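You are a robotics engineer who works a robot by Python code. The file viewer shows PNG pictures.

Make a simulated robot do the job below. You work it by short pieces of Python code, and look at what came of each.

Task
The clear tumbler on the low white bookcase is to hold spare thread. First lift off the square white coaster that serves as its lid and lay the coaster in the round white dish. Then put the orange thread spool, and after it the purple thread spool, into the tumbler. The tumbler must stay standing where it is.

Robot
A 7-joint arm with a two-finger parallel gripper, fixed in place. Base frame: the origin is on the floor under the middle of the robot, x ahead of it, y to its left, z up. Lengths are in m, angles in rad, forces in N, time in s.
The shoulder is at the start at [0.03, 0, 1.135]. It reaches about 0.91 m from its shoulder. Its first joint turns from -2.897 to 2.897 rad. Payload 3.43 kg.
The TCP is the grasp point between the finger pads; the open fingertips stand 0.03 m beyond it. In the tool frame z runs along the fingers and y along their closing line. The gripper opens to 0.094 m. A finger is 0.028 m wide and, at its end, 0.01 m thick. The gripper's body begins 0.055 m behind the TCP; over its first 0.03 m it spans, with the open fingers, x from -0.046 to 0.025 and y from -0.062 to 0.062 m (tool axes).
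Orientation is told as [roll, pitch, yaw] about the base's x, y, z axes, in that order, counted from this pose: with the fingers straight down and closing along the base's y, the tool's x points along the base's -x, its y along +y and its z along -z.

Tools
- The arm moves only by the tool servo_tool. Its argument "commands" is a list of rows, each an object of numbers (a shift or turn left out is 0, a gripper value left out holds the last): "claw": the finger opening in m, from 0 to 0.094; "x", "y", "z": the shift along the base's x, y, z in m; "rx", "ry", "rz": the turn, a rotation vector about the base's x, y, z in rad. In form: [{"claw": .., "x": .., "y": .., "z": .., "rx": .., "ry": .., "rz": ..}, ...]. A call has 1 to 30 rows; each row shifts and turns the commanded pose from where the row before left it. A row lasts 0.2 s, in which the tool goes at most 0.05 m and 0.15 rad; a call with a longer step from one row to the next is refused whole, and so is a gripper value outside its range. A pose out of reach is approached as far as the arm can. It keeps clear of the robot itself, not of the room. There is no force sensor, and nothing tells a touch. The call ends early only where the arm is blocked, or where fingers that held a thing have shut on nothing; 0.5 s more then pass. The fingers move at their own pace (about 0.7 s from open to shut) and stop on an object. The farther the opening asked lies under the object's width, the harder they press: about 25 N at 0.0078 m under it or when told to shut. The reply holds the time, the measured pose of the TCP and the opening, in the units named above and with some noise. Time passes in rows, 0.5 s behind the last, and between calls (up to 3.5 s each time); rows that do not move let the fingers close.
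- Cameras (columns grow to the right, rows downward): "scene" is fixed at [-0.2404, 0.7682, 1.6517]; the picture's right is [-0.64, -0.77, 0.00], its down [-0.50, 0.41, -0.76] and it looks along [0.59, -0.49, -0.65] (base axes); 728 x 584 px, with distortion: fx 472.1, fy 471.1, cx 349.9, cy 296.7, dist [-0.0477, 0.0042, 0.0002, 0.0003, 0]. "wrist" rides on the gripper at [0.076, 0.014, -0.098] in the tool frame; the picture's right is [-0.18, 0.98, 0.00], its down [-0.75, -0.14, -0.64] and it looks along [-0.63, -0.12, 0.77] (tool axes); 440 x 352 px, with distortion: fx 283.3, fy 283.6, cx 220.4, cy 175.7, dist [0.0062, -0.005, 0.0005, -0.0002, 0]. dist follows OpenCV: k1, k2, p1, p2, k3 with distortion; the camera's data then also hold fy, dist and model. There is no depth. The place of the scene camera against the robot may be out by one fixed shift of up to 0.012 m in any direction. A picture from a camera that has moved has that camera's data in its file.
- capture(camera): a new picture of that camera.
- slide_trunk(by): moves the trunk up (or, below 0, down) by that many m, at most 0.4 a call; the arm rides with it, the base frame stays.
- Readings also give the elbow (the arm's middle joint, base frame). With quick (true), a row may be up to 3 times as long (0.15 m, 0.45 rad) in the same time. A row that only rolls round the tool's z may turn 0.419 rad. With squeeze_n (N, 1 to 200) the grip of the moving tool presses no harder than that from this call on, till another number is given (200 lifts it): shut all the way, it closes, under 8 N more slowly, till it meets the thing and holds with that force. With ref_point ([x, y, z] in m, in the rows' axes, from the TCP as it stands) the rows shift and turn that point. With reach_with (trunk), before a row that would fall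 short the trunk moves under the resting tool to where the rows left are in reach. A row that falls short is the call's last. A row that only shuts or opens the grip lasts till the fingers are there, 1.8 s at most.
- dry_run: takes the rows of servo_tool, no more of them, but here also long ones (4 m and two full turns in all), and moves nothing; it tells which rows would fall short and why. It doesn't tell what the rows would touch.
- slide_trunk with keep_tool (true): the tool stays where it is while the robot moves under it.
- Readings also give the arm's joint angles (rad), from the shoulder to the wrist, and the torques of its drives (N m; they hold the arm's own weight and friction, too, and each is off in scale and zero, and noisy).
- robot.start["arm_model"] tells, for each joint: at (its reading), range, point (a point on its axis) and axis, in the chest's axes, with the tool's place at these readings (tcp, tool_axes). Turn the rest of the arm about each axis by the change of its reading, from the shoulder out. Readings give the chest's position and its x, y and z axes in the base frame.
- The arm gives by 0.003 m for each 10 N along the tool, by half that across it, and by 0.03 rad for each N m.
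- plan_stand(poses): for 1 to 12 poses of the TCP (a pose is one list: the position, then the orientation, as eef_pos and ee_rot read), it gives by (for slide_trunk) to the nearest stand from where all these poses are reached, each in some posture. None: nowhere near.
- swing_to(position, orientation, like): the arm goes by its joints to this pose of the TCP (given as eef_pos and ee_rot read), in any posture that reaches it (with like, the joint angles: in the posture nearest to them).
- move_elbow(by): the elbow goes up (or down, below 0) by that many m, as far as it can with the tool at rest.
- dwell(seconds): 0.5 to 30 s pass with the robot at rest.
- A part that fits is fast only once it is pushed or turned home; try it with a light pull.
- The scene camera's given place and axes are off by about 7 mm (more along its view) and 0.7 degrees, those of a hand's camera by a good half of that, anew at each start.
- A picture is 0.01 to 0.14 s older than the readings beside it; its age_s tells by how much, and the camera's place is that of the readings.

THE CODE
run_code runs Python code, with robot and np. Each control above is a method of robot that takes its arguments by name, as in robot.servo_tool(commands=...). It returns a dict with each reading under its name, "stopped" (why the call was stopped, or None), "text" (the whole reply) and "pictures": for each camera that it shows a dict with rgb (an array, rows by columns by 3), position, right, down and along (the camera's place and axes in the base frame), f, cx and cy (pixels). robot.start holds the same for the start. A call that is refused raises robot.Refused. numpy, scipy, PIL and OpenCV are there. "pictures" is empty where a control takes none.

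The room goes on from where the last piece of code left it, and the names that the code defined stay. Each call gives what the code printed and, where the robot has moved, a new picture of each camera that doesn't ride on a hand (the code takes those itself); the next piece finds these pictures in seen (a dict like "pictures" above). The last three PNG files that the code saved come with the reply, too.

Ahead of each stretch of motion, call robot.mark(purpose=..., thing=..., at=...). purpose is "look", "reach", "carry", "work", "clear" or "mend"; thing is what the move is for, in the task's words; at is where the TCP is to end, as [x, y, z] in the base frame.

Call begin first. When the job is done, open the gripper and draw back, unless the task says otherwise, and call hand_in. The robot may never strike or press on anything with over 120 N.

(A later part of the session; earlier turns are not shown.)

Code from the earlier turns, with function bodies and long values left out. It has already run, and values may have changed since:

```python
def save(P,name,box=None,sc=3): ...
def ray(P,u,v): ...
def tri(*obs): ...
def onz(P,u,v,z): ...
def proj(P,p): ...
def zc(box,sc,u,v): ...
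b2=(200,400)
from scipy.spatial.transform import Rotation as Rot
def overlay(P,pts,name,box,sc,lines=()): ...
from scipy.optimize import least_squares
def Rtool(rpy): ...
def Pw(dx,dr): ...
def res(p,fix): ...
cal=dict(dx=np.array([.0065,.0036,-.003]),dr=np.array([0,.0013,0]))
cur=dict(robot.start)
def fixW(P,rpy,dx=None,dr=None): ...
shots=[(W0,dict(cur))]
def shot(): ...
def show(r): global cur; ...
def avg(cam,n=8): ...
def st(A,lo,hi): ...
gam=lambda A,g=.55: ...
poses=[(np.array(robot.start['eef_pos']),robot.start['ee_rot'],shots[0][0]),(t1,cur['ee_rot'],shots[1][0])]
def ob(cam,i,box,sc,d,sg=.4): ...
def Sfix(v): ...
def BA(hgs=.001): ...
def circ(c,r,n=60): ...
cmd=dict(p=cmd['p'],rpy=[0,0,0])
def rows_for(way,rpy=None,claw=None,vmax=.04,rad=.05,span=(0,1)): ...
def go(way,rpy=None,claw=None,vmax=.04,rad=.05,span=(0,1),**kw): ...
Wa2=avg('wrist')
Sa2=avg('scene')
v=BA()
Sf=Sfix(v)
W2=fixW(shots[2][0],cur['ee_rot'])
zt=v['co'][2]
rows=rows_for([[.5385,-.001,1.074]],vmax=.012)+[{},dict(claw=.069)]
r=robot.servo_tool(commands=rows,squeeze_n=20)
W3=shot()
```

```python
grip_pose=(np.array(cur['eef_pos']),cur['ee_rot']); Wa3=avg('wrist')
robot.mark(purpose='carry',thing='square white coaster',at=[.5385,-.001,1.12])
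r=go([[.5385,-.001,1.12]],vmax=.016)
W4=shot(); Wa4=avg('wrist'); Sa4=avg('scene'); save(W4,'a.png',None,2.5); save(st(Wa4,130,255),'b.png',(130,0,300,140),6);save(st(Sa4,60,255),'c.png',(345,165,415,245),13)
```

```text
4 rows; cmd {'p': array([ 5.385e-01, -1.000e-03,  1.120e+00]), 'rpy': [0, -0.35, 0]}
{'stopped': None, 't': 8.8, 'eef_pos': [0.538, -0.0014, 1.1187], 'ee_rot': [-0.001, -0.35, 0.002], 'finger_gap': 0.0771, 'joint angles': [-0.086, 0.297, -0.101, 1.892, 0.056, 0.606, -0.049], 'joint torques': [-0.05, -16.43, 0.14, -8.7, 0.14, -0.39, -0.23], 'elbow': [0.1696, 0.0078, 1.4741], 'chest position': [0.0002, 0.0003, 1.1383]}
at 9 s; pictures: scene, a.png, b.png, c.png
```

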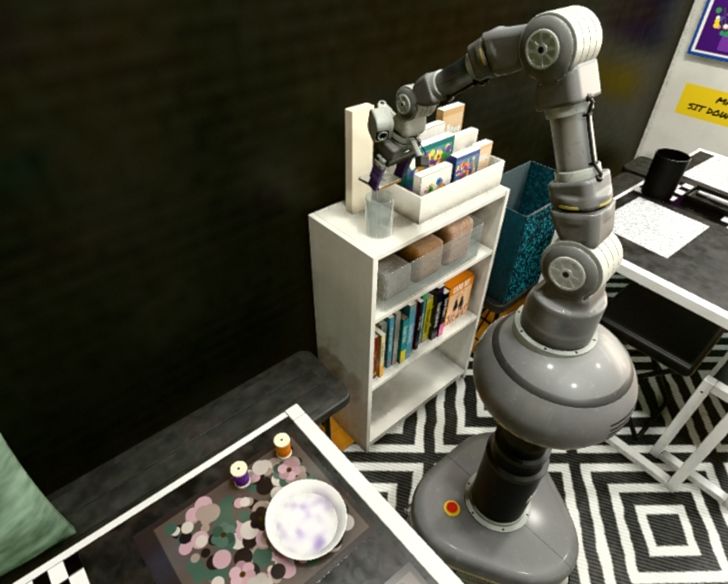

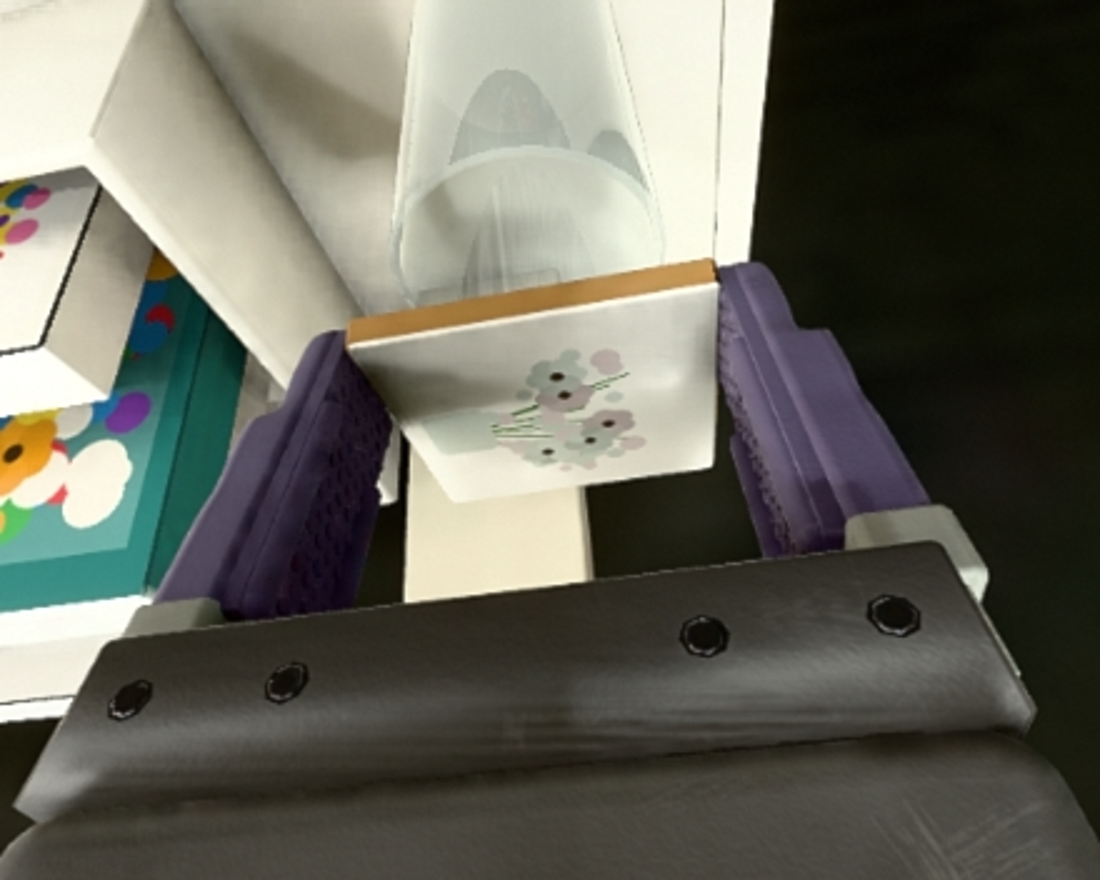

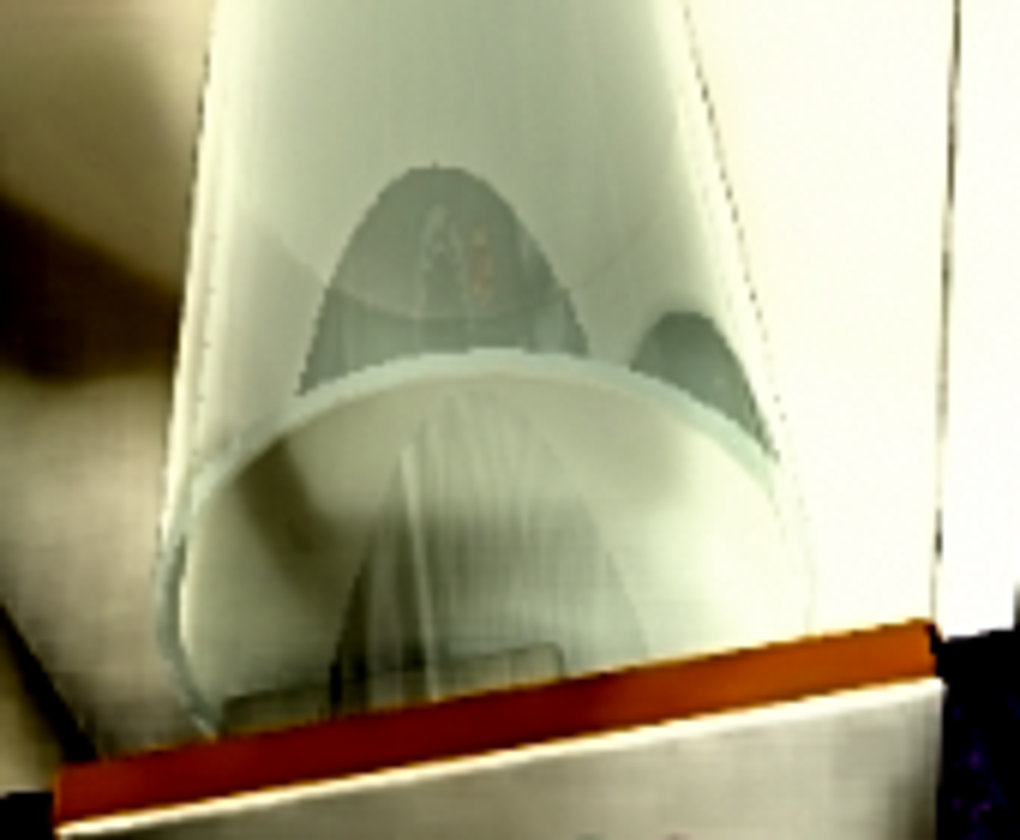

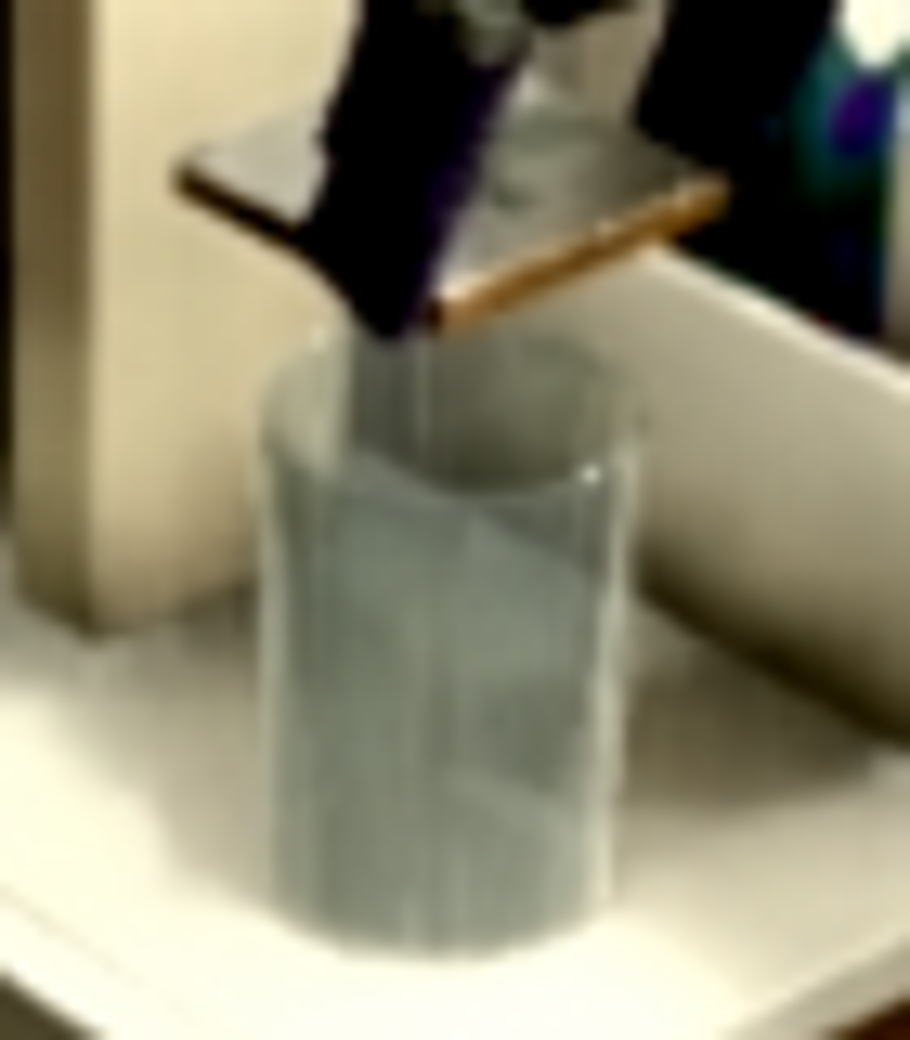

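```python
def fitc(P,box,sc,pts,z):
    Q=np.array([onz(P,*zc(box,sc,*q),z) for q in pts])[:,:2]
    r=least_squares(lambda c:np.linalg.norm(Q-c[:2],axis=1)-c[2],np.r_[Q.mean(0),.03]); return r.x.round(4),round(float(np.abs(r.fun).max()),4)
print('outer',fitc(W4,(130,0),6,[(195,725),(160,640),(160,560),(200,480),(300,395),(400,358),(500,348),(600,358),(700,395),(780,465),(818,590)],1.0415))
print('inner',fitc(W4,(130,0),6,[(215,718),(183,640),(188,550),(240,465),(320,410),(400,384),(500,372),(600,385),(700,425),(770,495)],1.0415))
for z in (.93,.935,.94,.945): print(z,'floor',fitc(W4,(130,0),6,[(265,228),(320,283),(380,312),(450,320),(520,312),(590,280),(650,220)],z))
print('base',fitc(W3,(0,0),2.5,[(415,75),(445,40),(480,24),(520,18),(570,23),(605,42),(625,70)],.930))
rim=[(103,510),(135,350),(270,185),(400,112),(540,90),(700,125),(830,225),(905,380),(922,500),(880,640),(760,805),(620,882),(490,900),(330,865),(200,765),(125,640)]
flo=[(570,230),(680,265),(770,355),(820,460),(826,560),(790,680),(720,770),(620,832),(500,848),(380,820),(265,725)]
for z in (.72,.75,.78):
    print(z,'rim',fitc(Sf,(255,470),10,rim,z),[fitc(Sf,(255,470),10,flo,z-d) for d in (.015,.025)])
rows=rows_for([[.44,.2,1.12],[.15,.50,1.0],[.13,.545,.90]],rpy=[0,-.35,1.2],vmax=.045,rad=.15)
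print(len(rows),robot.dry_run(commands=rows)['text'])
```

```text
outer (array([ 0.5688, -0.0046,  0.0394]), 0.0004)
inner (array([ 0.5689, -0.0046,  0.0368]), 0.0003)
0.93 floor (array([ 0.5698, -0.005 ,  0.0366]), 0.0004)
0.935 floor (array([ 0.567 , -0.0046,  0.0359]), 0.0004)
0.94 floor (array([ 0.5641, -0.0041,  0.0352]), 0.0004)
0.945 floor (array([ 0.5613, -0.0038,  0.0344]), 0.0004)
base (array([ 0.5765, -0.0063,  0.0406]), 0.0006)
0.72 rim (array([0.1448, 0.5664, 0.0798]), 0.0011) [(array([0.1405, 0.5686, 0.0609]), 0.0014), (array([0.1444, 0.5666, 0.0615]), 0.0014)]
0.75 rim (array([0.1328, 0.5728, 0.0772]), 0.0011) [(array([0.1288, 0.5749, 0.0589]), 0.0013), (array([0.1327, 0.5728, 0.0596]), 0.0013)]
0.78 rim (array([0.1207, 0.5792, 0.0746]), 0.0011) [(array([0.1171, 0.5811, 0.057 ]), 0.0013), (array([0.121 , 0.579 , 0.0576]), 0.0013)]
20 every row is in reach
at 9 s; pictures: scene
```

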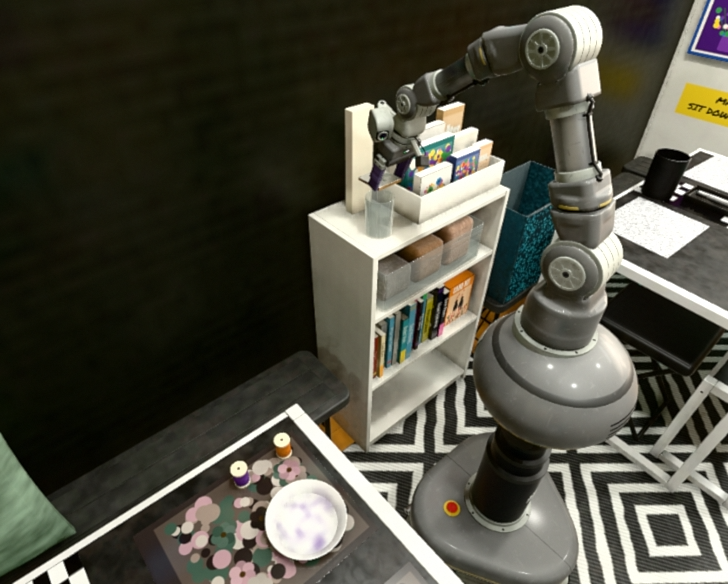

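```python
robot.mark(purpose='carry',thing='square white coaster',at=[.13,.50,.92])
r=go([[.43,.25,1.12],[.13,.50,.92]],rpy=[0,-.35,1.1],vmax=.042,rad=.2)
W5=shot(); Wa5=avg('wrist'); save(W5,'a.png',None,2.5)
```

```text
20 rows; cmd {'p': array([0.13, 0.5 , 0.92]), 'rpy': [0, -0.35, 1.1]}
{'stopped': None, 't': 13.2, 'eef_pos': [0.1293, 0.5014, 0.9189], 'ee_rot': [0.002, -0.35, 1.099], 'finger_gap': 0.0771, 'joint angles': [-1.454, 0.686, -0.045, 1.993, -0.546, 0.148, 0.852], 'joint torques': [0.07, -21.36, -0.06, -5.71, -0.01, -0.42, -0.21], 'elbow': [0.0621, 0.2605, 1.3916], 'chest position': [-0.0001, 0.0006, 1.1383]}
at 13 s; pictures: scene, a.png
```

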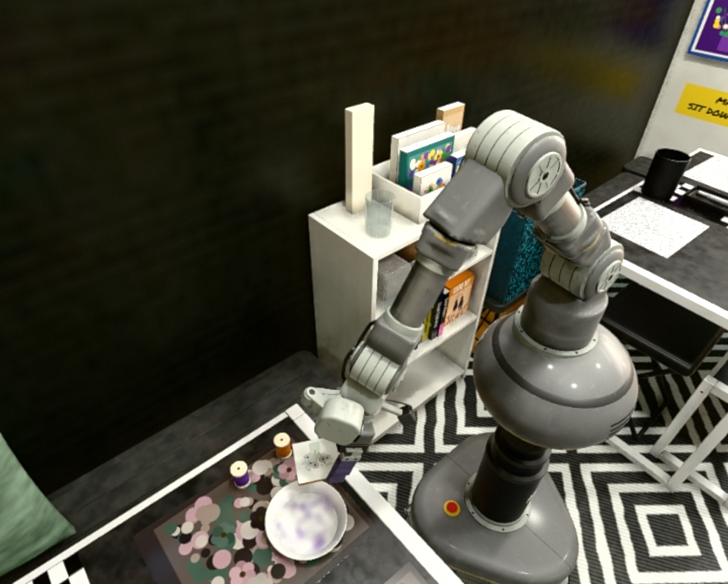

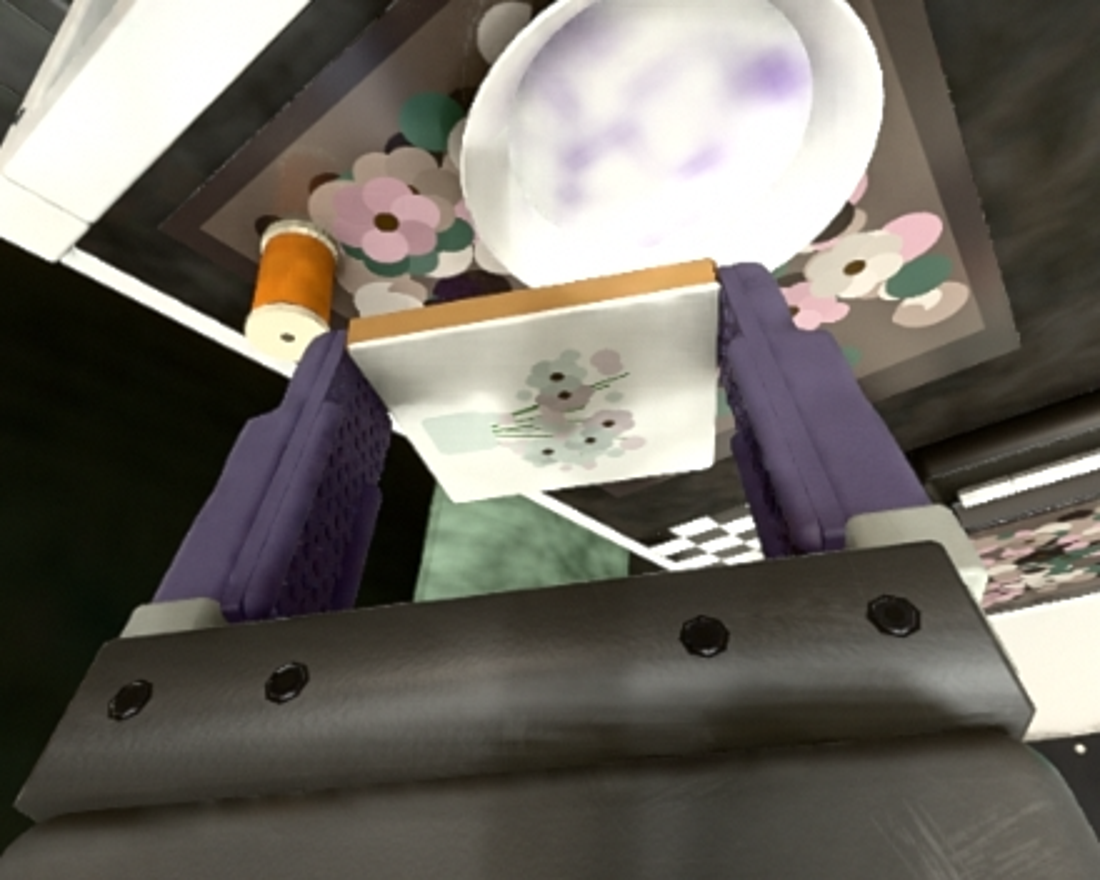

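```python
Sa5=avg('scene'); pose5=(np.array(cur['eef_pos']),cur['ee_rot'],shots[-1][0])
pairs=dict(flower=((535,417),(386,222)),orange=((490,238),(288,337)),corner=((512,70),(60,260)),blot=((713,856),(772,73)),blot2=((597,798),(703,160)))
for k,(a,b_) in pairs.items(): print(k,tri((Sf,*zc(b2,6,*a)),(W5,*zc((0,0),2.5,*b_))))
# coaster in tool frame
Rg=Rtool(grip_pose[1]); cc=np.array([onz(W3,*zc((0,0),2.5,*q),1.0478) for q in ((721,281),(346,346),(455,503),(712,466))]); print(cc,cc.mean(0))
ct=(cc-grip_pose[0])@Rg
dd=np.array([onz(W3,*zc((0,0),2.5,*q),1.0478) for q in ((557,377),(564,395),(608,423),(590,440),(547,452))]); dt=(dd-grip_pose[0])@Rg
now=lambda X:np.array(cur['eef_pos'])+X@Rtool(cur['ee_rot']).T
overlay(dict(Sf,rgb=gam(Sa5,1)),np.r_[now(ct),now(dt)],'a.png',(285,425,365,495),13)
save(gam(Wa5,1.6),'b.png',(170,0,370,130),5.5)
```

```text
flower (array([0.2328, 0.5423, 0.7506]), [0.0013, 0.0013])
orange (array([0.2718, 0.529 , 0.8003]), [0.001, 0.001])
corner (array([0.3586, 0.4672, 0.7477]), [0.0008, 0.0008])
blot (array([0.0763, 0.5833, 0.753 ]), [0.0023, 0.0023])
blot2 (array([0.1125, 0.6005, 0.7534]), [0.0025, 0.0025])
[[ 0.5311  0.0372  1.0478]
 [ 0.5321 -0.0403  1.0478]
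 [ 0.6102 -0.0397  1.0478]
 [ 0.6089  0.0374  1.0478]] [ 0.570575 -0.00135   1.0478  ]
at 13 s; pictures: a.png, b.png
```

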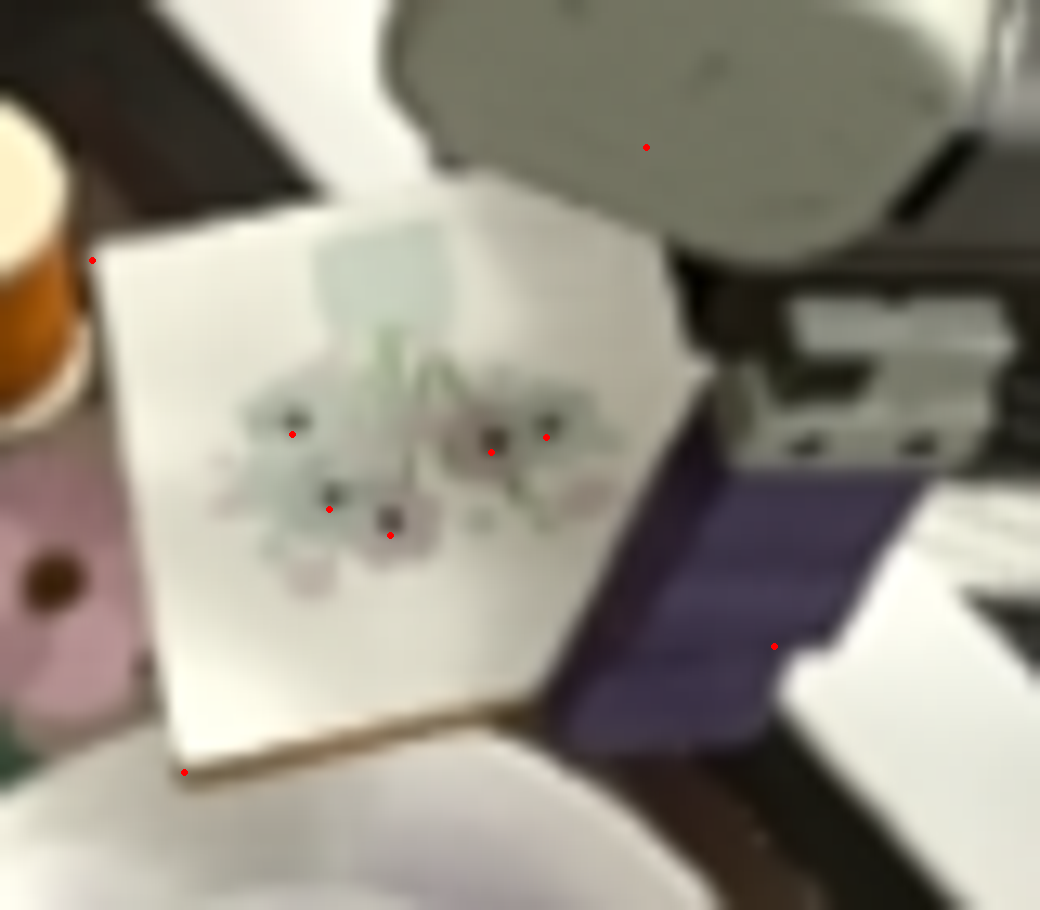

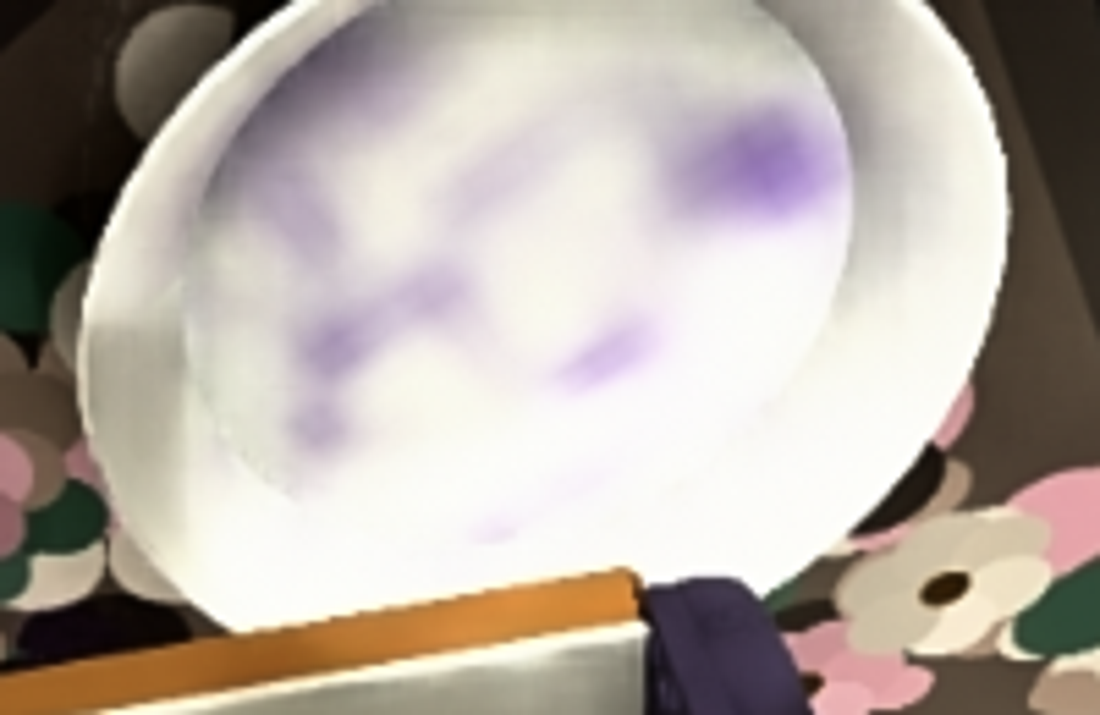

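```python
St=dict(Sf,cy=Sf['cy']-1.0,cx=Sf['cx']+.15)
for k,(a,b_) in pairs.items(): print(k,tri((St,*zc(b2,6,*a)),(W5,*zc((0,0),2.5,*b_))))
rimw=[(293,0),(180,105),(105,235),(78,370),(110,500),(225,628),(765,592),(850,530),(950,415),(1005,260),(1000,130),(918,0)]
flow=[(360,15),(260,100),(200,205),(185,300),(230,440),(295,497),(760,0),(830,85),(853,200),(835,295),(790,375)]
for z in (.775,.78,.785): print(z,fitc(W5,(170,0),5.5,rimw,z),fitc(St,(255,470),10,rim,z))
for z in (.75,.755,.76): print(z,fitc(W5,(170,0),5.5,flow,z),fitc(St,(255,470),10,flo,z))
print(now(ct).round(4), now(ct).mean(0)-cur['eef_pos'])
```

```text
flower (array([0.2329, 0.5432, 0.7491]), [0.0004, 0.0004])
orange (array([0.2717, 0.5297, 0.7993]), [0.0001, 0.0001])
corner (array([0.3582, 0.4678, 0.7469]), [0.0003, 0.0003])
blot (array([0.0761, 0.5844, 0.7513]), [0.002, 0.002])
blot2 (array([0.1123, 0.6016, 0.7519]), [0.002, 0.002])
0.775 (array([0.1192, 0.579 , 0.0754]), 0.0009) (array([0.1214, 0.5795, 0.0749]), 0.0011)
0.78 (array([0.1178, 0.5749, 0.0737]), 0.0009) (array([0.1194, 0.5805, 0.0744]), 0.001)
0.785 (array([0.1165, 0.5709, 0.0719]), 0.0008) (array([0.1174, 0.5816, 0.074 ]), 0.0011)
0.75 (array([0.1193, 0.5807, 0.0581]), 0.0006) (array([0.1216, 0.5793, 0.0578]), 0.0013)
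0.755 (array([0.1181, 0.5771, 0.0569]), 0.0005) (array([0.1196, 0.5803, 0.0575]), 0.0012)
0.76 (array([0.1169, 0.5734, 0.0557]), 0.0005) (array([0.1177, 0.5814, 0.0572]), 0.0013)
[[0.0921 0.5107 0.8941]
 [0.1616 0.4764 0.8939]
 [0.1965 0.5463 0.8939]
 [0.1272 0.5801 0.8941]] [ 0.01505549  0.02698133 -0.02490338]
at 13 s; pictures: none, as the robot has not moved
```

```python
robot.mark(purpose='carry',thing='square white coaster',at=[.1135,.552,.788])
r=go([[.1135,.552,.87],[.1135,.552,.822]],rpy=[0,-.35,1.38],vmax=.025,rad=.04,span=(0,.8))
W6=shot(); Wa6=avg('wrist'); Sa6=avg('scene')
overlay(W6,[[.2329,.5432,.7491],[.2717,.5297,.7993]],'a.png',(0,0,440,352),2.5,[circ([.120,.5795,.775],.075),circ([.120,.5795,.752],.058)])
overlay(dict(St,rgb=gam(Sa6,1)),np.r_[now(ct),now(dt)],'b.png',(245,460,365,580),8)
```

```text
8 rows; cmd {'p': array([0.1135, 0.552 , 0.822 ]), 'rpy': [0, -0.35, 1.38]}
{'stopped': None, 't': 15.1, 'eef_pos': [0.1125, 0.5534, 0.8201], 'ee_rot': [0.0, -0.352, 1.379], 'finger_gap': 0.0771, 'joint angles': [-1.41, 0.983, 0.024, 1.763, -0.644, 0.058, 0.679], 'joint torques': [-0.25, -23.66, 0.41, -5.59, 0.14, -0.4, -0.18], 'elbow': [0.0798, 0.322, 1.3066], 'chest position': [-0.0, 0.0008, 1.1383]}
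at 15 s; pictures: scene, a.png, b.png
```

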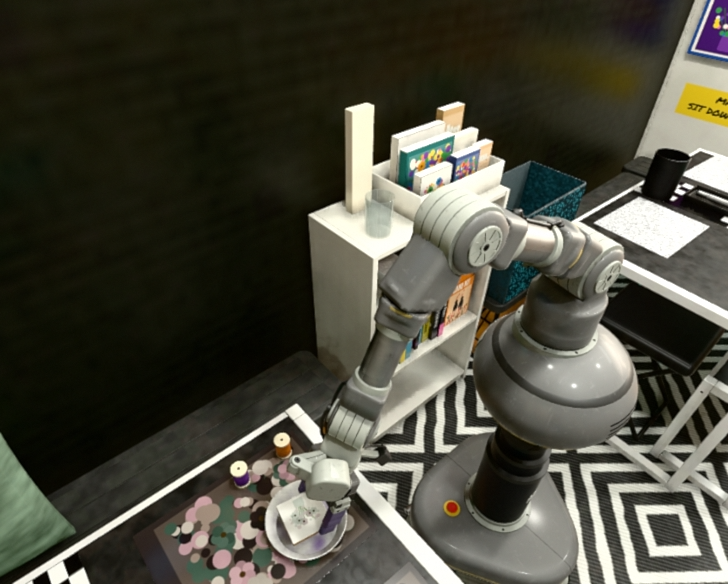

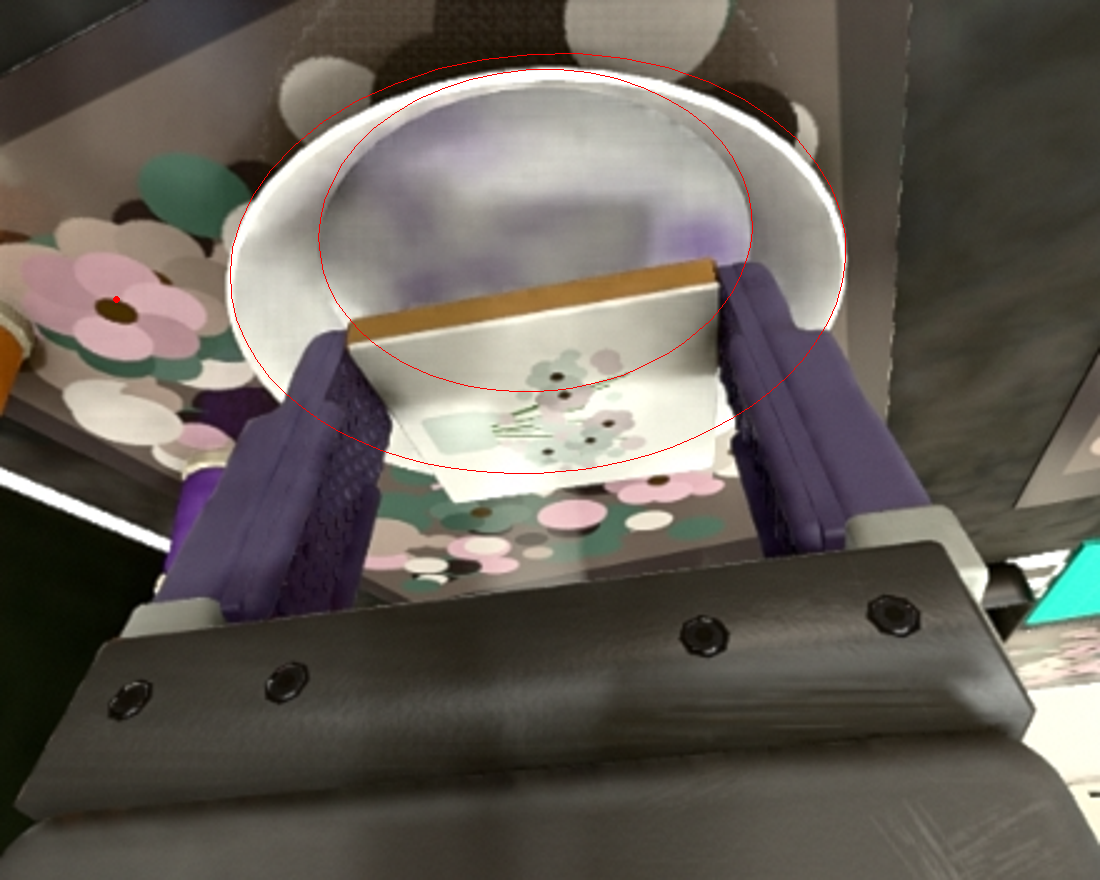

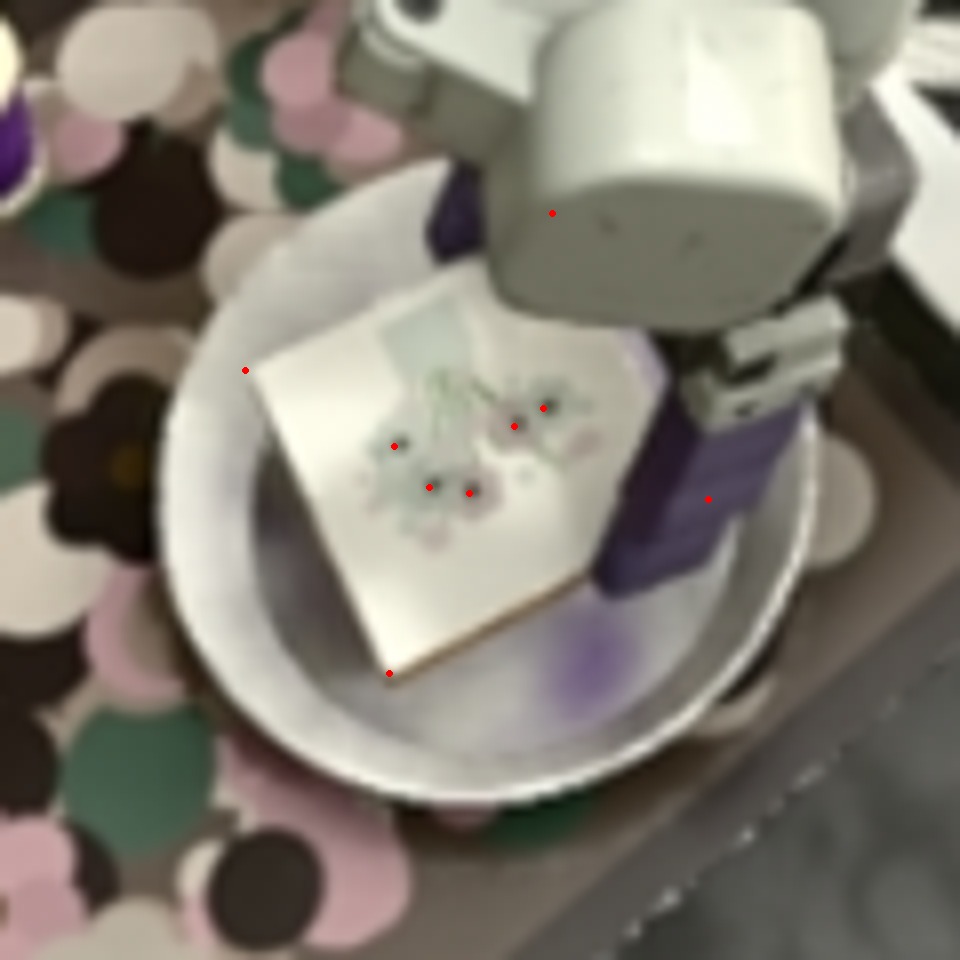

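```python
pose6=(np.array(cur['eef_pos']),cur['ee_rot'],shots[-1][0])
print('flower ww',tri((W6,*zc((0,0),2.5,116,311)),(W5,*zc((0,0),2.5,386,222))),'ws',tri((W6,*zc((0,0),2.5,116,311)),(St,*zc(b2,6,535,417))))
print('green',tri((W6,*zc((0,0),2.5,481,512)),(St,*zc(b2,6,141,807))),'pink',tri((W6,*zc((0,0),2.5,658,480)),(St,*zc(b2,6,256,1045))))
rim6=[(228,280),(250,205),(320,137),(420,87),(550,66),(670,82),(770,130),(830,195),(845,260),(830,325),(280,403),(240,345),(400,467),(600,483)]
flo6=[(325,215),(365,155),(440,107),(540,86),(640,102),(715,155),(750,235)]
for z in (.775,.78,.785): print(z,fitc(W6,(0,0),2.5,rim6,z))
for z in (.75,.755,.76): print(z,fitc(W6,(0,0),2.5,flo6,z))
def camw(pose,e,dx,dr):
    p,rpy,P=pose; D=Rot.from_rotvec(e[3:]).as_matrix(); Q=fixW(P,rpy,dx,dr)
    return dict(Q,position=p+e[:3]+D@(Q['position']-p),right=D@Q['right'],down=D@Q['down'],along=D@Q['along']),p+e[:3],D@Rtool(rpy)
def onz_(P,u,v_,z):
    o,d=ray(P,u,v_); return o+d*(z-o[2])/d[2]
def f(x):
    e5,e6,es,ew=x[:6],x[6:12],x[12:18],x[18:24]; zm=x[24]; F=x[25:31].reshape(3,2); O=x[31:34]; D=x[34:40]
    Sc=Sfix(dict(sdx=v['sdx']+es[:3],sdr=v['sdr']+es[3:]))
    A,p5,R5=camw(pose5,e5,cal['dx']+ew[:3],cal['dr']+ew[3:]); B,p6,R6=camw(pose6,e6,cal['dx']+ew[:3],cal['dr']+ew[3:])
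    out=[e5/np.repeat([.0007,.0025],3),e6/np.repeat([.0007,.0025],3),es/np.repeat([.003,.003],3),ew/np.repeat([.0008,.003],3)]
    def o(P,X,box,sc,q,sg=.4): out.append(((proj(P,X)-np.array([zc(box,sc,*a) for a in q]))/sg).ravel())
    F3=np.c_[F,[zm]*3]
    o(Sc,F3,b2,6,[(535,417),(141,807),(256,1045)]); o(B,F3,(0,0),2.5,[(116,311),(481,512),(658,480)]); o(A,F3[:1],(0,0),2.5,[(386,222)])
    o(Sc,O,b2,6,[(490,238)]); o(A,O,(0,0),2.5,[(288,337)])
    o(Sc,p5+dt@R5.T,(285,425),13,[(548,426),(494,440),(392,520),(333,495),(294,422)],.6)
    o(Sc,p6+dt@R6.T,(245,460),8,[(549,406),(518,422),(474,489),(435,483),(401,443)],.6)
    o(B,p6+dt@R6.T,(0,0),2.5,((557,377),(564,395),(608,423),(590,440),(547,452)),1)
    for P,box,sc,pts,z,R in ((Sc,(255,470),10,rim,D[2],D[3]),(Sc,(255,470),10,flo,D[4],D[5]),(A,(170,0),5.5,rimw,D[2],D[3]),(A,(170,0),5.5,flow,D[4],D[5]),(B,(0,0),2.5,rim6,D[2],D[3]),(B,(0,0),2.5,flo6,D[4],D[5])):
        out.append(np.array([np.linalg.norm(onz_(P,*zc(box,sc,*q),z)[:2]-D[:2])-R for q in pts])/.0012)
    return np.concatenate(out)
r=least_squares(f,np.r_[np.zeros(24),.75,.233,.543,.2,.7,.13,.72,.272,.53,.8,.12,.58,.778,.075,.755,.058],x_scale=.001,diff_step=None)
np.set_printoptions(suppress=True,precision=4); print(np.sqrt(np.mean(r.fun**2)),r.x[:24].reshape(4,6),r.x[24:],np.sqrt(np.diag(np.linalg.inv(r.jac.T@r.jac)))[24:],sep='\n')
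xt=r.x
```

```text
flower ww (array([0.2246, 0.5379, 0.7598]), [0.0008, 0.0008]) ws (array([0.2318, 0.5437, 0.753 ]), [0.0004, 0.0004])
green (array([0.2013, 0.7116, 0.7522]), [0.0, 0.0]) pink (array([0.1196, 0.7194, 0.7521]), [0.0, 0.0])
0.775 (array([0.1223, 0.5852, 0.0781]), 0.0035)
0.78 (array([0.1202, 0.5791, 0.0747]), 0.0033)
0.785 (array([0.1181, 0.5731, 0.0714]), 0.0032)
0.75 (array([0.1225, 0.5855, 0.0594]), 0.0004)
0.755 (array([0.1208, 0.5804, 0.0573]), 0.0004)
0.76 (array([0.1191, 0.5754, 0.0552]), 0.0004)
0.6115915863884528
[[ 0.0003  0.0006  0.0009  0.0031 -0.0027 -0.0015]
 [-0.0003 -0.0007 -0.001  -0.0019  0.0016 -0.0001]
 [-0.0005  0.0016  0.0016 -0.0004  0.0021  0.0022]
 [ 0.0004 -0.0002  0.0018  0.0006  0.0006  0.0025]]
[0.7482 0.2341 0.5437 0.2025 0.7121 0.1203 0.72   0.2727 0.53   0.7987
 0.1207 0.5799 0.7755 0.0752 0.7518 0.0576]
[0.001  0.001  0.0007 0.001  0.001  0.0008 0.001  0.0013 0.0009 0.0013
 0.0007 0.0007 0.0008 0.0003 0.001  0.0003]
at 15 s; pictures: none, as the robot has not moved
```

```python
robot.mark(purpose='carry',thing='square white coaster',at=[.115,.552,.79])
r=go([[.115,.552,.790]],vmax=.009)
W7=shot(); save(W7,'a.png',None,2.2)
robot.mark(purpose='clear',thing='square white coaster',at=[.115,.552,.79])
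r=robot.servo_tool(commands=[dict(claw=.083)]); show(r)
W8=shot(); save(W8,'b.png',None,2.2); save(gam(avg('scene'),1),'c.png',(245,460,365,580),8)
```

```text
6 rows; cmd {'p': array([0.115, 0.552, 0.79 ]), 'rpy': [0, -0.35, 1.38]}
{'stopped': None, 't': 16.6, 'eef_pos': [0.1132, 0.5528, 0.7892], 'ee_rot': [0.001, -0.35, 1.379], 'finger_gap': 0.0771, 'joint angles': [-1.44, 1.059, -0.016, 1.726, -0.632, 0.009, 0.686], 'joint torques': [0.04, -24.32, 0.07, -5.22, 0.08, -0.46, -0.25], 'elbow': [0.0745, 0.3341, 1.2816], 'chest position': [0.0001, 0.0006, 1.1383]}
{'stopped': None, 't': 17.3, 'eef_pos': [0.1128, 0.5525, 0.7892], 'ee_rot': [0.0, -0.35, 1.379], 'finger_gap': 0.0812, 'joint angles': [-1.442, 1.059, -0.017, 1.726, -0.63, 0.009, 0.686], 'joint torques': [0.35, -23.91, 0.66, -5.22, 0.0, -0.31, -0.24], 'elbow': [0.0755, 0.3326, 1.2819], 'chest position': [-0.0, 0.0006, 1.1383]}
at 17 s; pictures: scene, a.png, b.png, c.png
```

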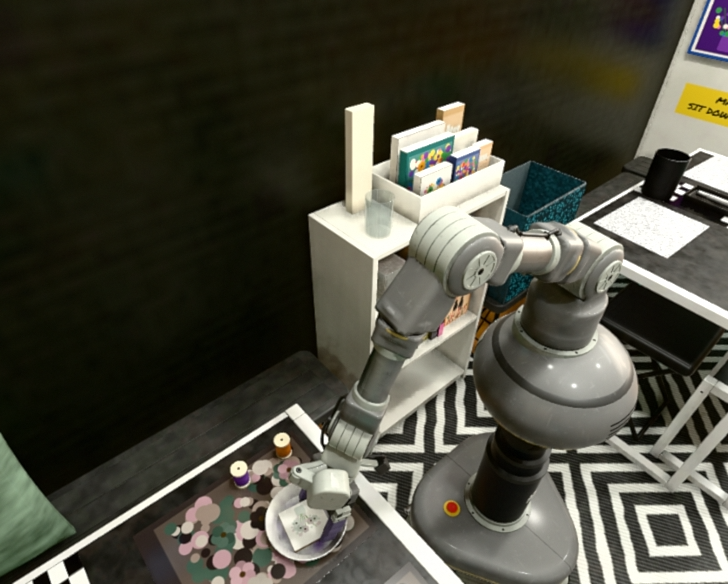

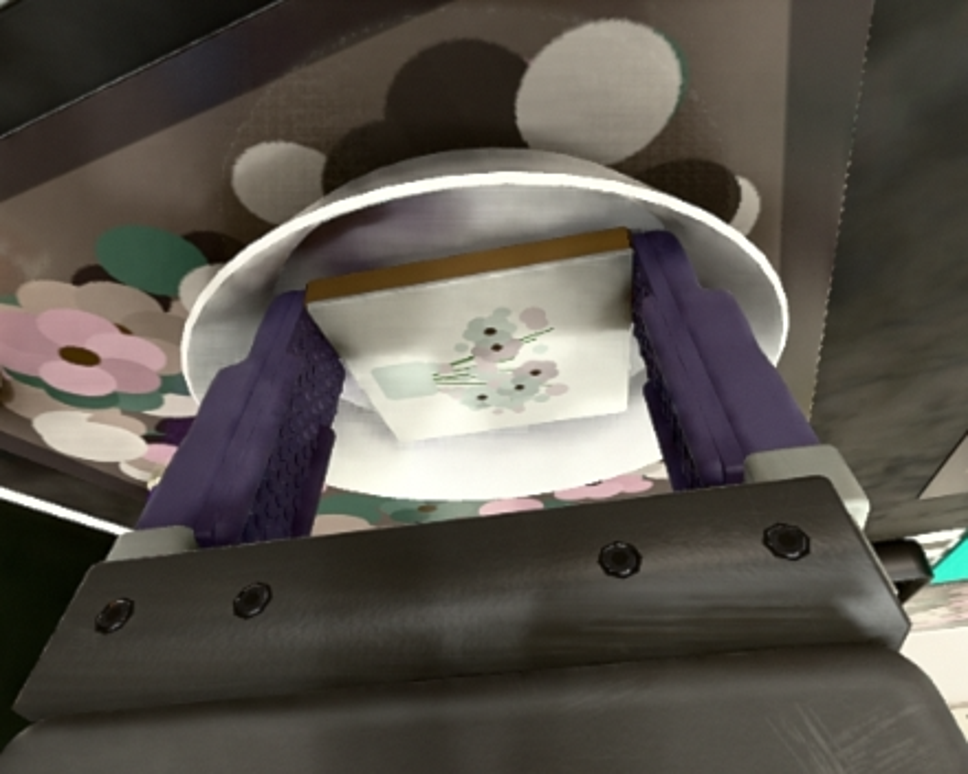

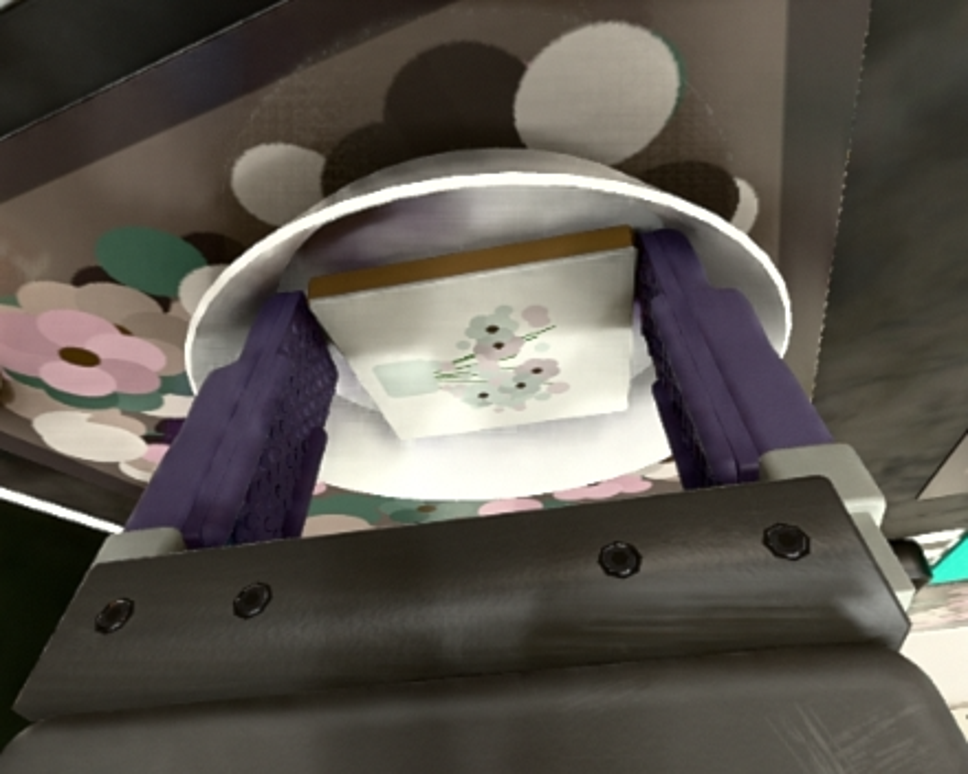

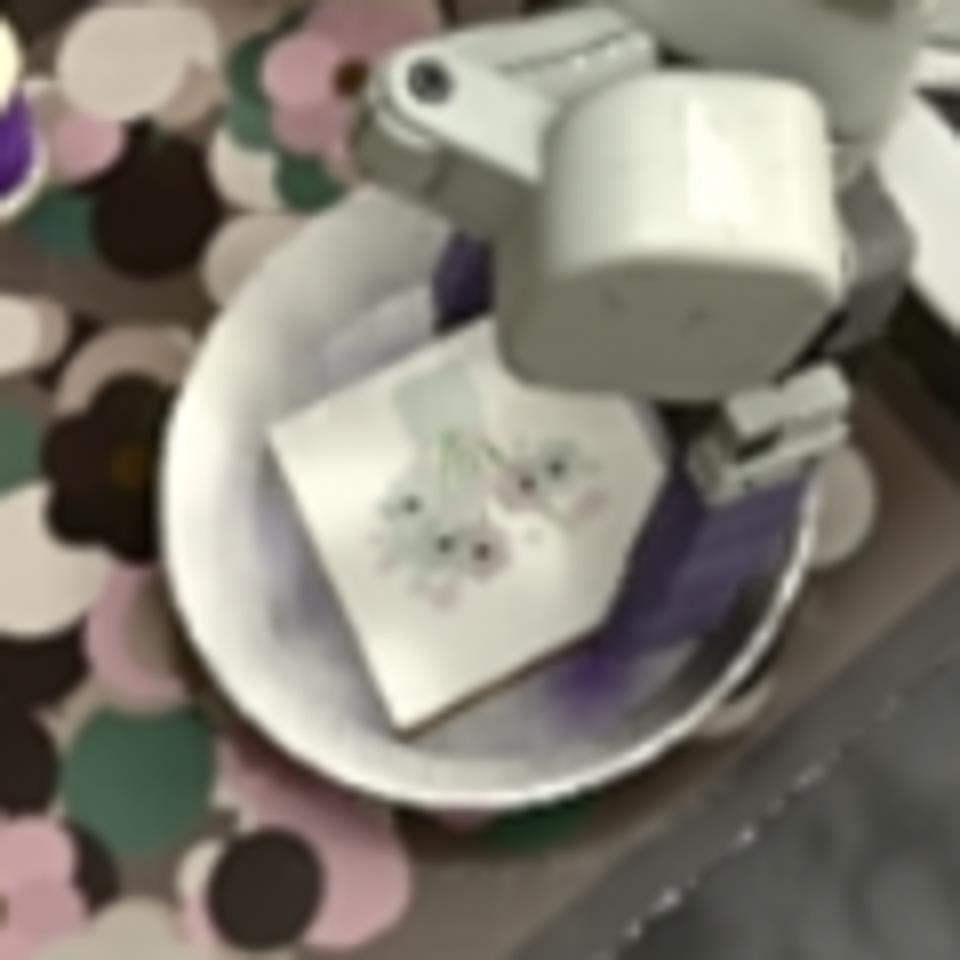

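```python
Pt=Pw(cal['dx'],cal['dr'])
def onx(P,u,v_,x): o,d=ray(P,u,v_); return (o+d*(x-o[0])/d[0]).round(4)
print('right finger');
for q in ((88,97),(230,90),(345,265),(435,268),(545,440),(625,525),(780,757),(818,757),(545,800),(175,297),(420,830)): print(q,onx(Pt,*zc((290,90),7,*q),.0135))
print('left')
for q in ((450,110),(330,320),(235,352),(10,760),(455,300),(85,860)): print(q,onx(Pt,*zc((50,120),7,*q),.0135))
for q in ((1022,496),(1067,565),(1098,645),(968,582)): print('mount',q,onx(Pt,*zc((0,0),2.5,*q),.015))
save(gam(Sa5,1),'a.png',(220,420,300,500),13); save(gam(Wa5,1.3),'b.png',(85,75,150,155),12)
```

```text
right finger
(88, 97) [0.0135 0.0477 0.0309]
(230, 90) [0.0135 0.0571 0.0284]
(345, 265) [0.0135 0.0573 0.0035]
(435, 268) [0.0135 0.0621 0.0017]
(545, 440) [ 0.0135  0.0615 -0.0165]
(625, 525) [ 0.0135  0.0624 -0.0243]
(780, 757) [ 0.0135  0.062  -0.0411]
(818, 757) [ 0.0135  0.0635 -0.0414]
(545, 800) [ 0.0135  0.0517 -0.0419]
(175, 297) [0.0135 0.0468 0.0029]
(420, 830) [ 0.0135  0.046  -0.0428]
left
(450, 110) [ 0.0135 -0.0548  0.0304]
(330, 320) [ 0.0135 -0.0553  0.0033]
(235, 352) [ 0.0135 -0.0614  0.0012]
(10, 760) [ 0.0135 -0.0602 -0.0344]
(455, 300) [ 0.0135 -0.0462  0.0034]
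(85, 860) [ 0.0135 -0.0522 -0.0421]
mount (1022, 496) [ 0.015  0.063 -0.043]
mount (1067, 565) [ 0.015   0.0624 -0.0537]
mount (1098, 645) [ 0.015   0.0601 -0.0636]
mount (968, 582) [ 0.015   0.0518 -0.0545]
at 17 s; pictures: a.png, b.png
```

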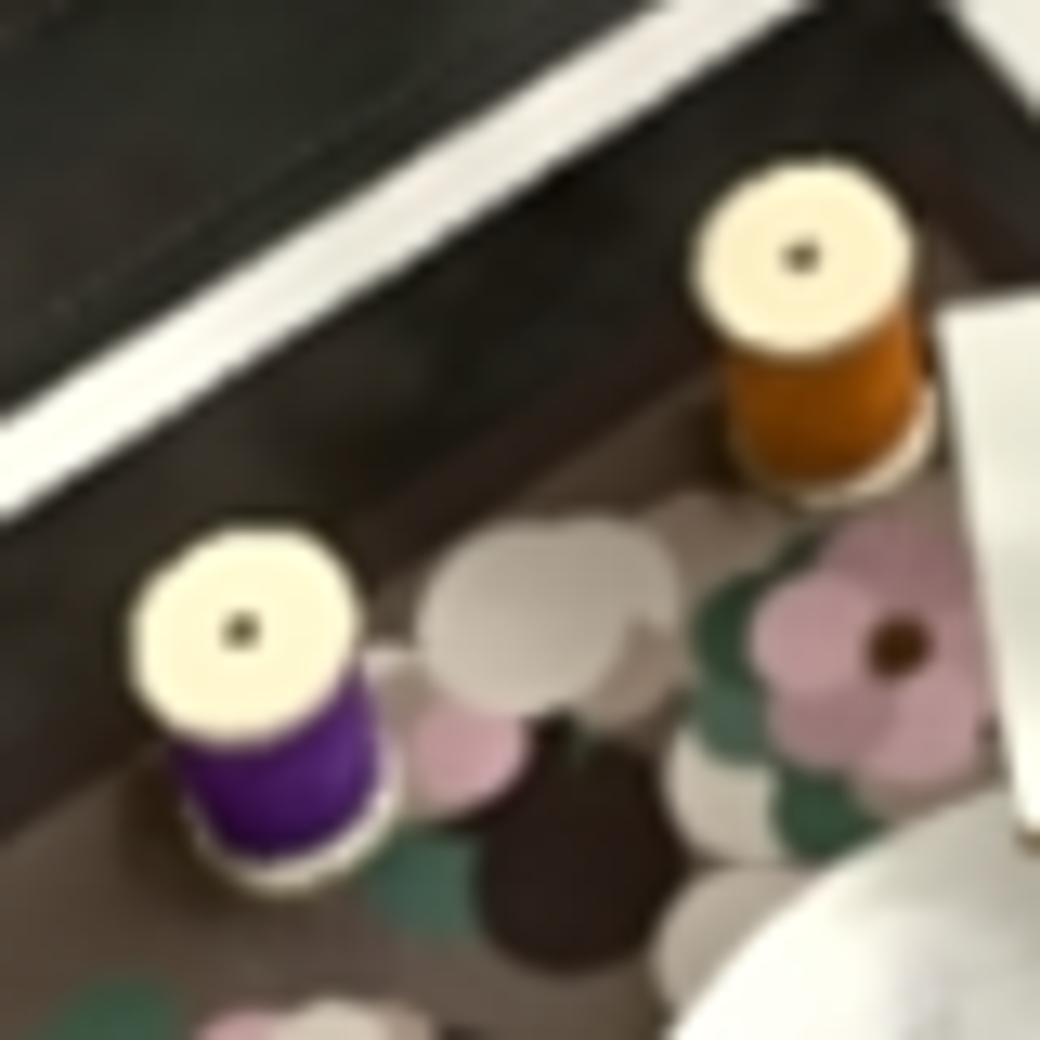

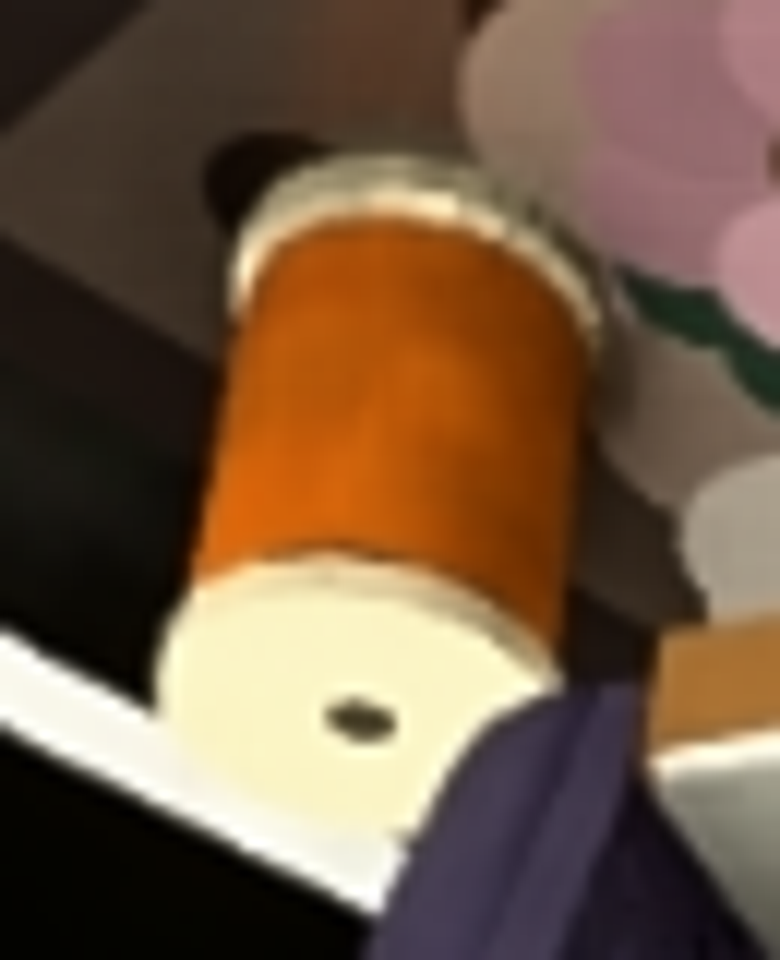

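```python
St=Sfix(dict(sdx=v['sdx']+xt[12:15],sdr=v['sdr']+xt[15:18]))
zt_=.801
print('or',onz(St,*zc((220,420),13,801,256),zt_),fitc(St,(220,420),13,[(695,265),(735,192),(815,160),(885,190),(915,255),(875,325),(800,355),(725,330)],zt_))
print('pu',onz(St,*zc((220,420),13,241,630),zt_),fitc(St,(220,420),13,[(130,640),(170,565),(260,527),(335,555),(360,620),(320,705),(240,742),(160,712)],zt_))
for z in (.745,.75,.755):
    print(z,fitc(St,(220,420),13,[(735,445),(775,492),(835,508),(900,480),(937,420)],z),fitc(St,(220,420),13,[(185,825),(220,878),(280,895),(355,862),(400,790)],z),fitc(W5,(85,75),12,[(238,235),(290,178),(390,152),(490,178),(570,240),(603,300)],z))
print(fitc(W5,(85,75),12,[(155,690),(190,615),(300,583),(420,600),(510,660),(190,750),(330,835)],.801))
```

```text
or [0.2714 0.5308 0.801 ] (array([0.2708, 0.5305, 0.0171]), 0.0005)
pu [0.2712 0.631  0.801 ] (array([0.2704, 0.6306, 0.0172]), 0.0005)
0.745 (array([0.276 , 0.5275, 0.0167]), 0.0003) (array([0.2751, 0.6299, 0.0167]), 0.0003) (array([0.2754, 0.5309, 0.0162]), 0.0003)
0.75 (array([0.2733, 0.5288, 0.0166]), 0.0003) (array([0.2724, 0.6307, 0.0167]), 0.0003) (array([0.271 , 0.5283, 0.0159]), 0.0003)
0.755 (array([0.2704, 0.5301, 0.0165]), 0.0003) (array([0.2696, 0.6314, 0.0165]), 0.0003) (array([0.2666, 0.5258, 0.0156]), 0.0003)
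(array([0.2697, 0.5284, 0.0164]), 0.0009)
at 17 s; pictures: none, as the robot has not moved
```

```python
robot.mark(purpose='reach',thing='orange thread spool',at=[.271,.530,.819])
r=go([[.1145,.552,.875],[.271,.529,.868]],rpy=[0,0,1.1],claw=(.055,4),vmax=.028,rad=.045,span=(.2,1))
W9=shot(); Wa9=avg('wrist'); pose9=(np.array(cur['eef_pos']),cur['ee_rot'],shots[-1][0])
overlay(W9,[[.271,.530,.801],[.271,.631,.801],[.233,.5435,.751]],'a.png',(0,0,440,352),2.5); save(gam(avg('scene'),1),'b.png',(210,400,380,580),6)
```

```text
11 rows; cmd {'p': array([0.271, 0.529, 0.868]), 'rpy': [0, 0, 1.1]}
{'stopped': None, 't': 20.1, 'eef_pos': [0.2695, 0.5284, 0.8676], 'ee_rot': [0.0, -0.004, 1.107], 'finger_gap': 0.0768, 'joint angles': [-0.932, 1.044, 0.346, 1.405, -0.436, 0.766, 0.332], 'joint torques': [0.23, -25.17, 3.12, -6.83, -0.01, -0.11, -0.31], 'elbow': [0.219, 0.273, 1.2892], 'chest position': [0.0003, 0.0006, 1.1383]}
at 20 s; pictures: scene, a.png, b.png
```

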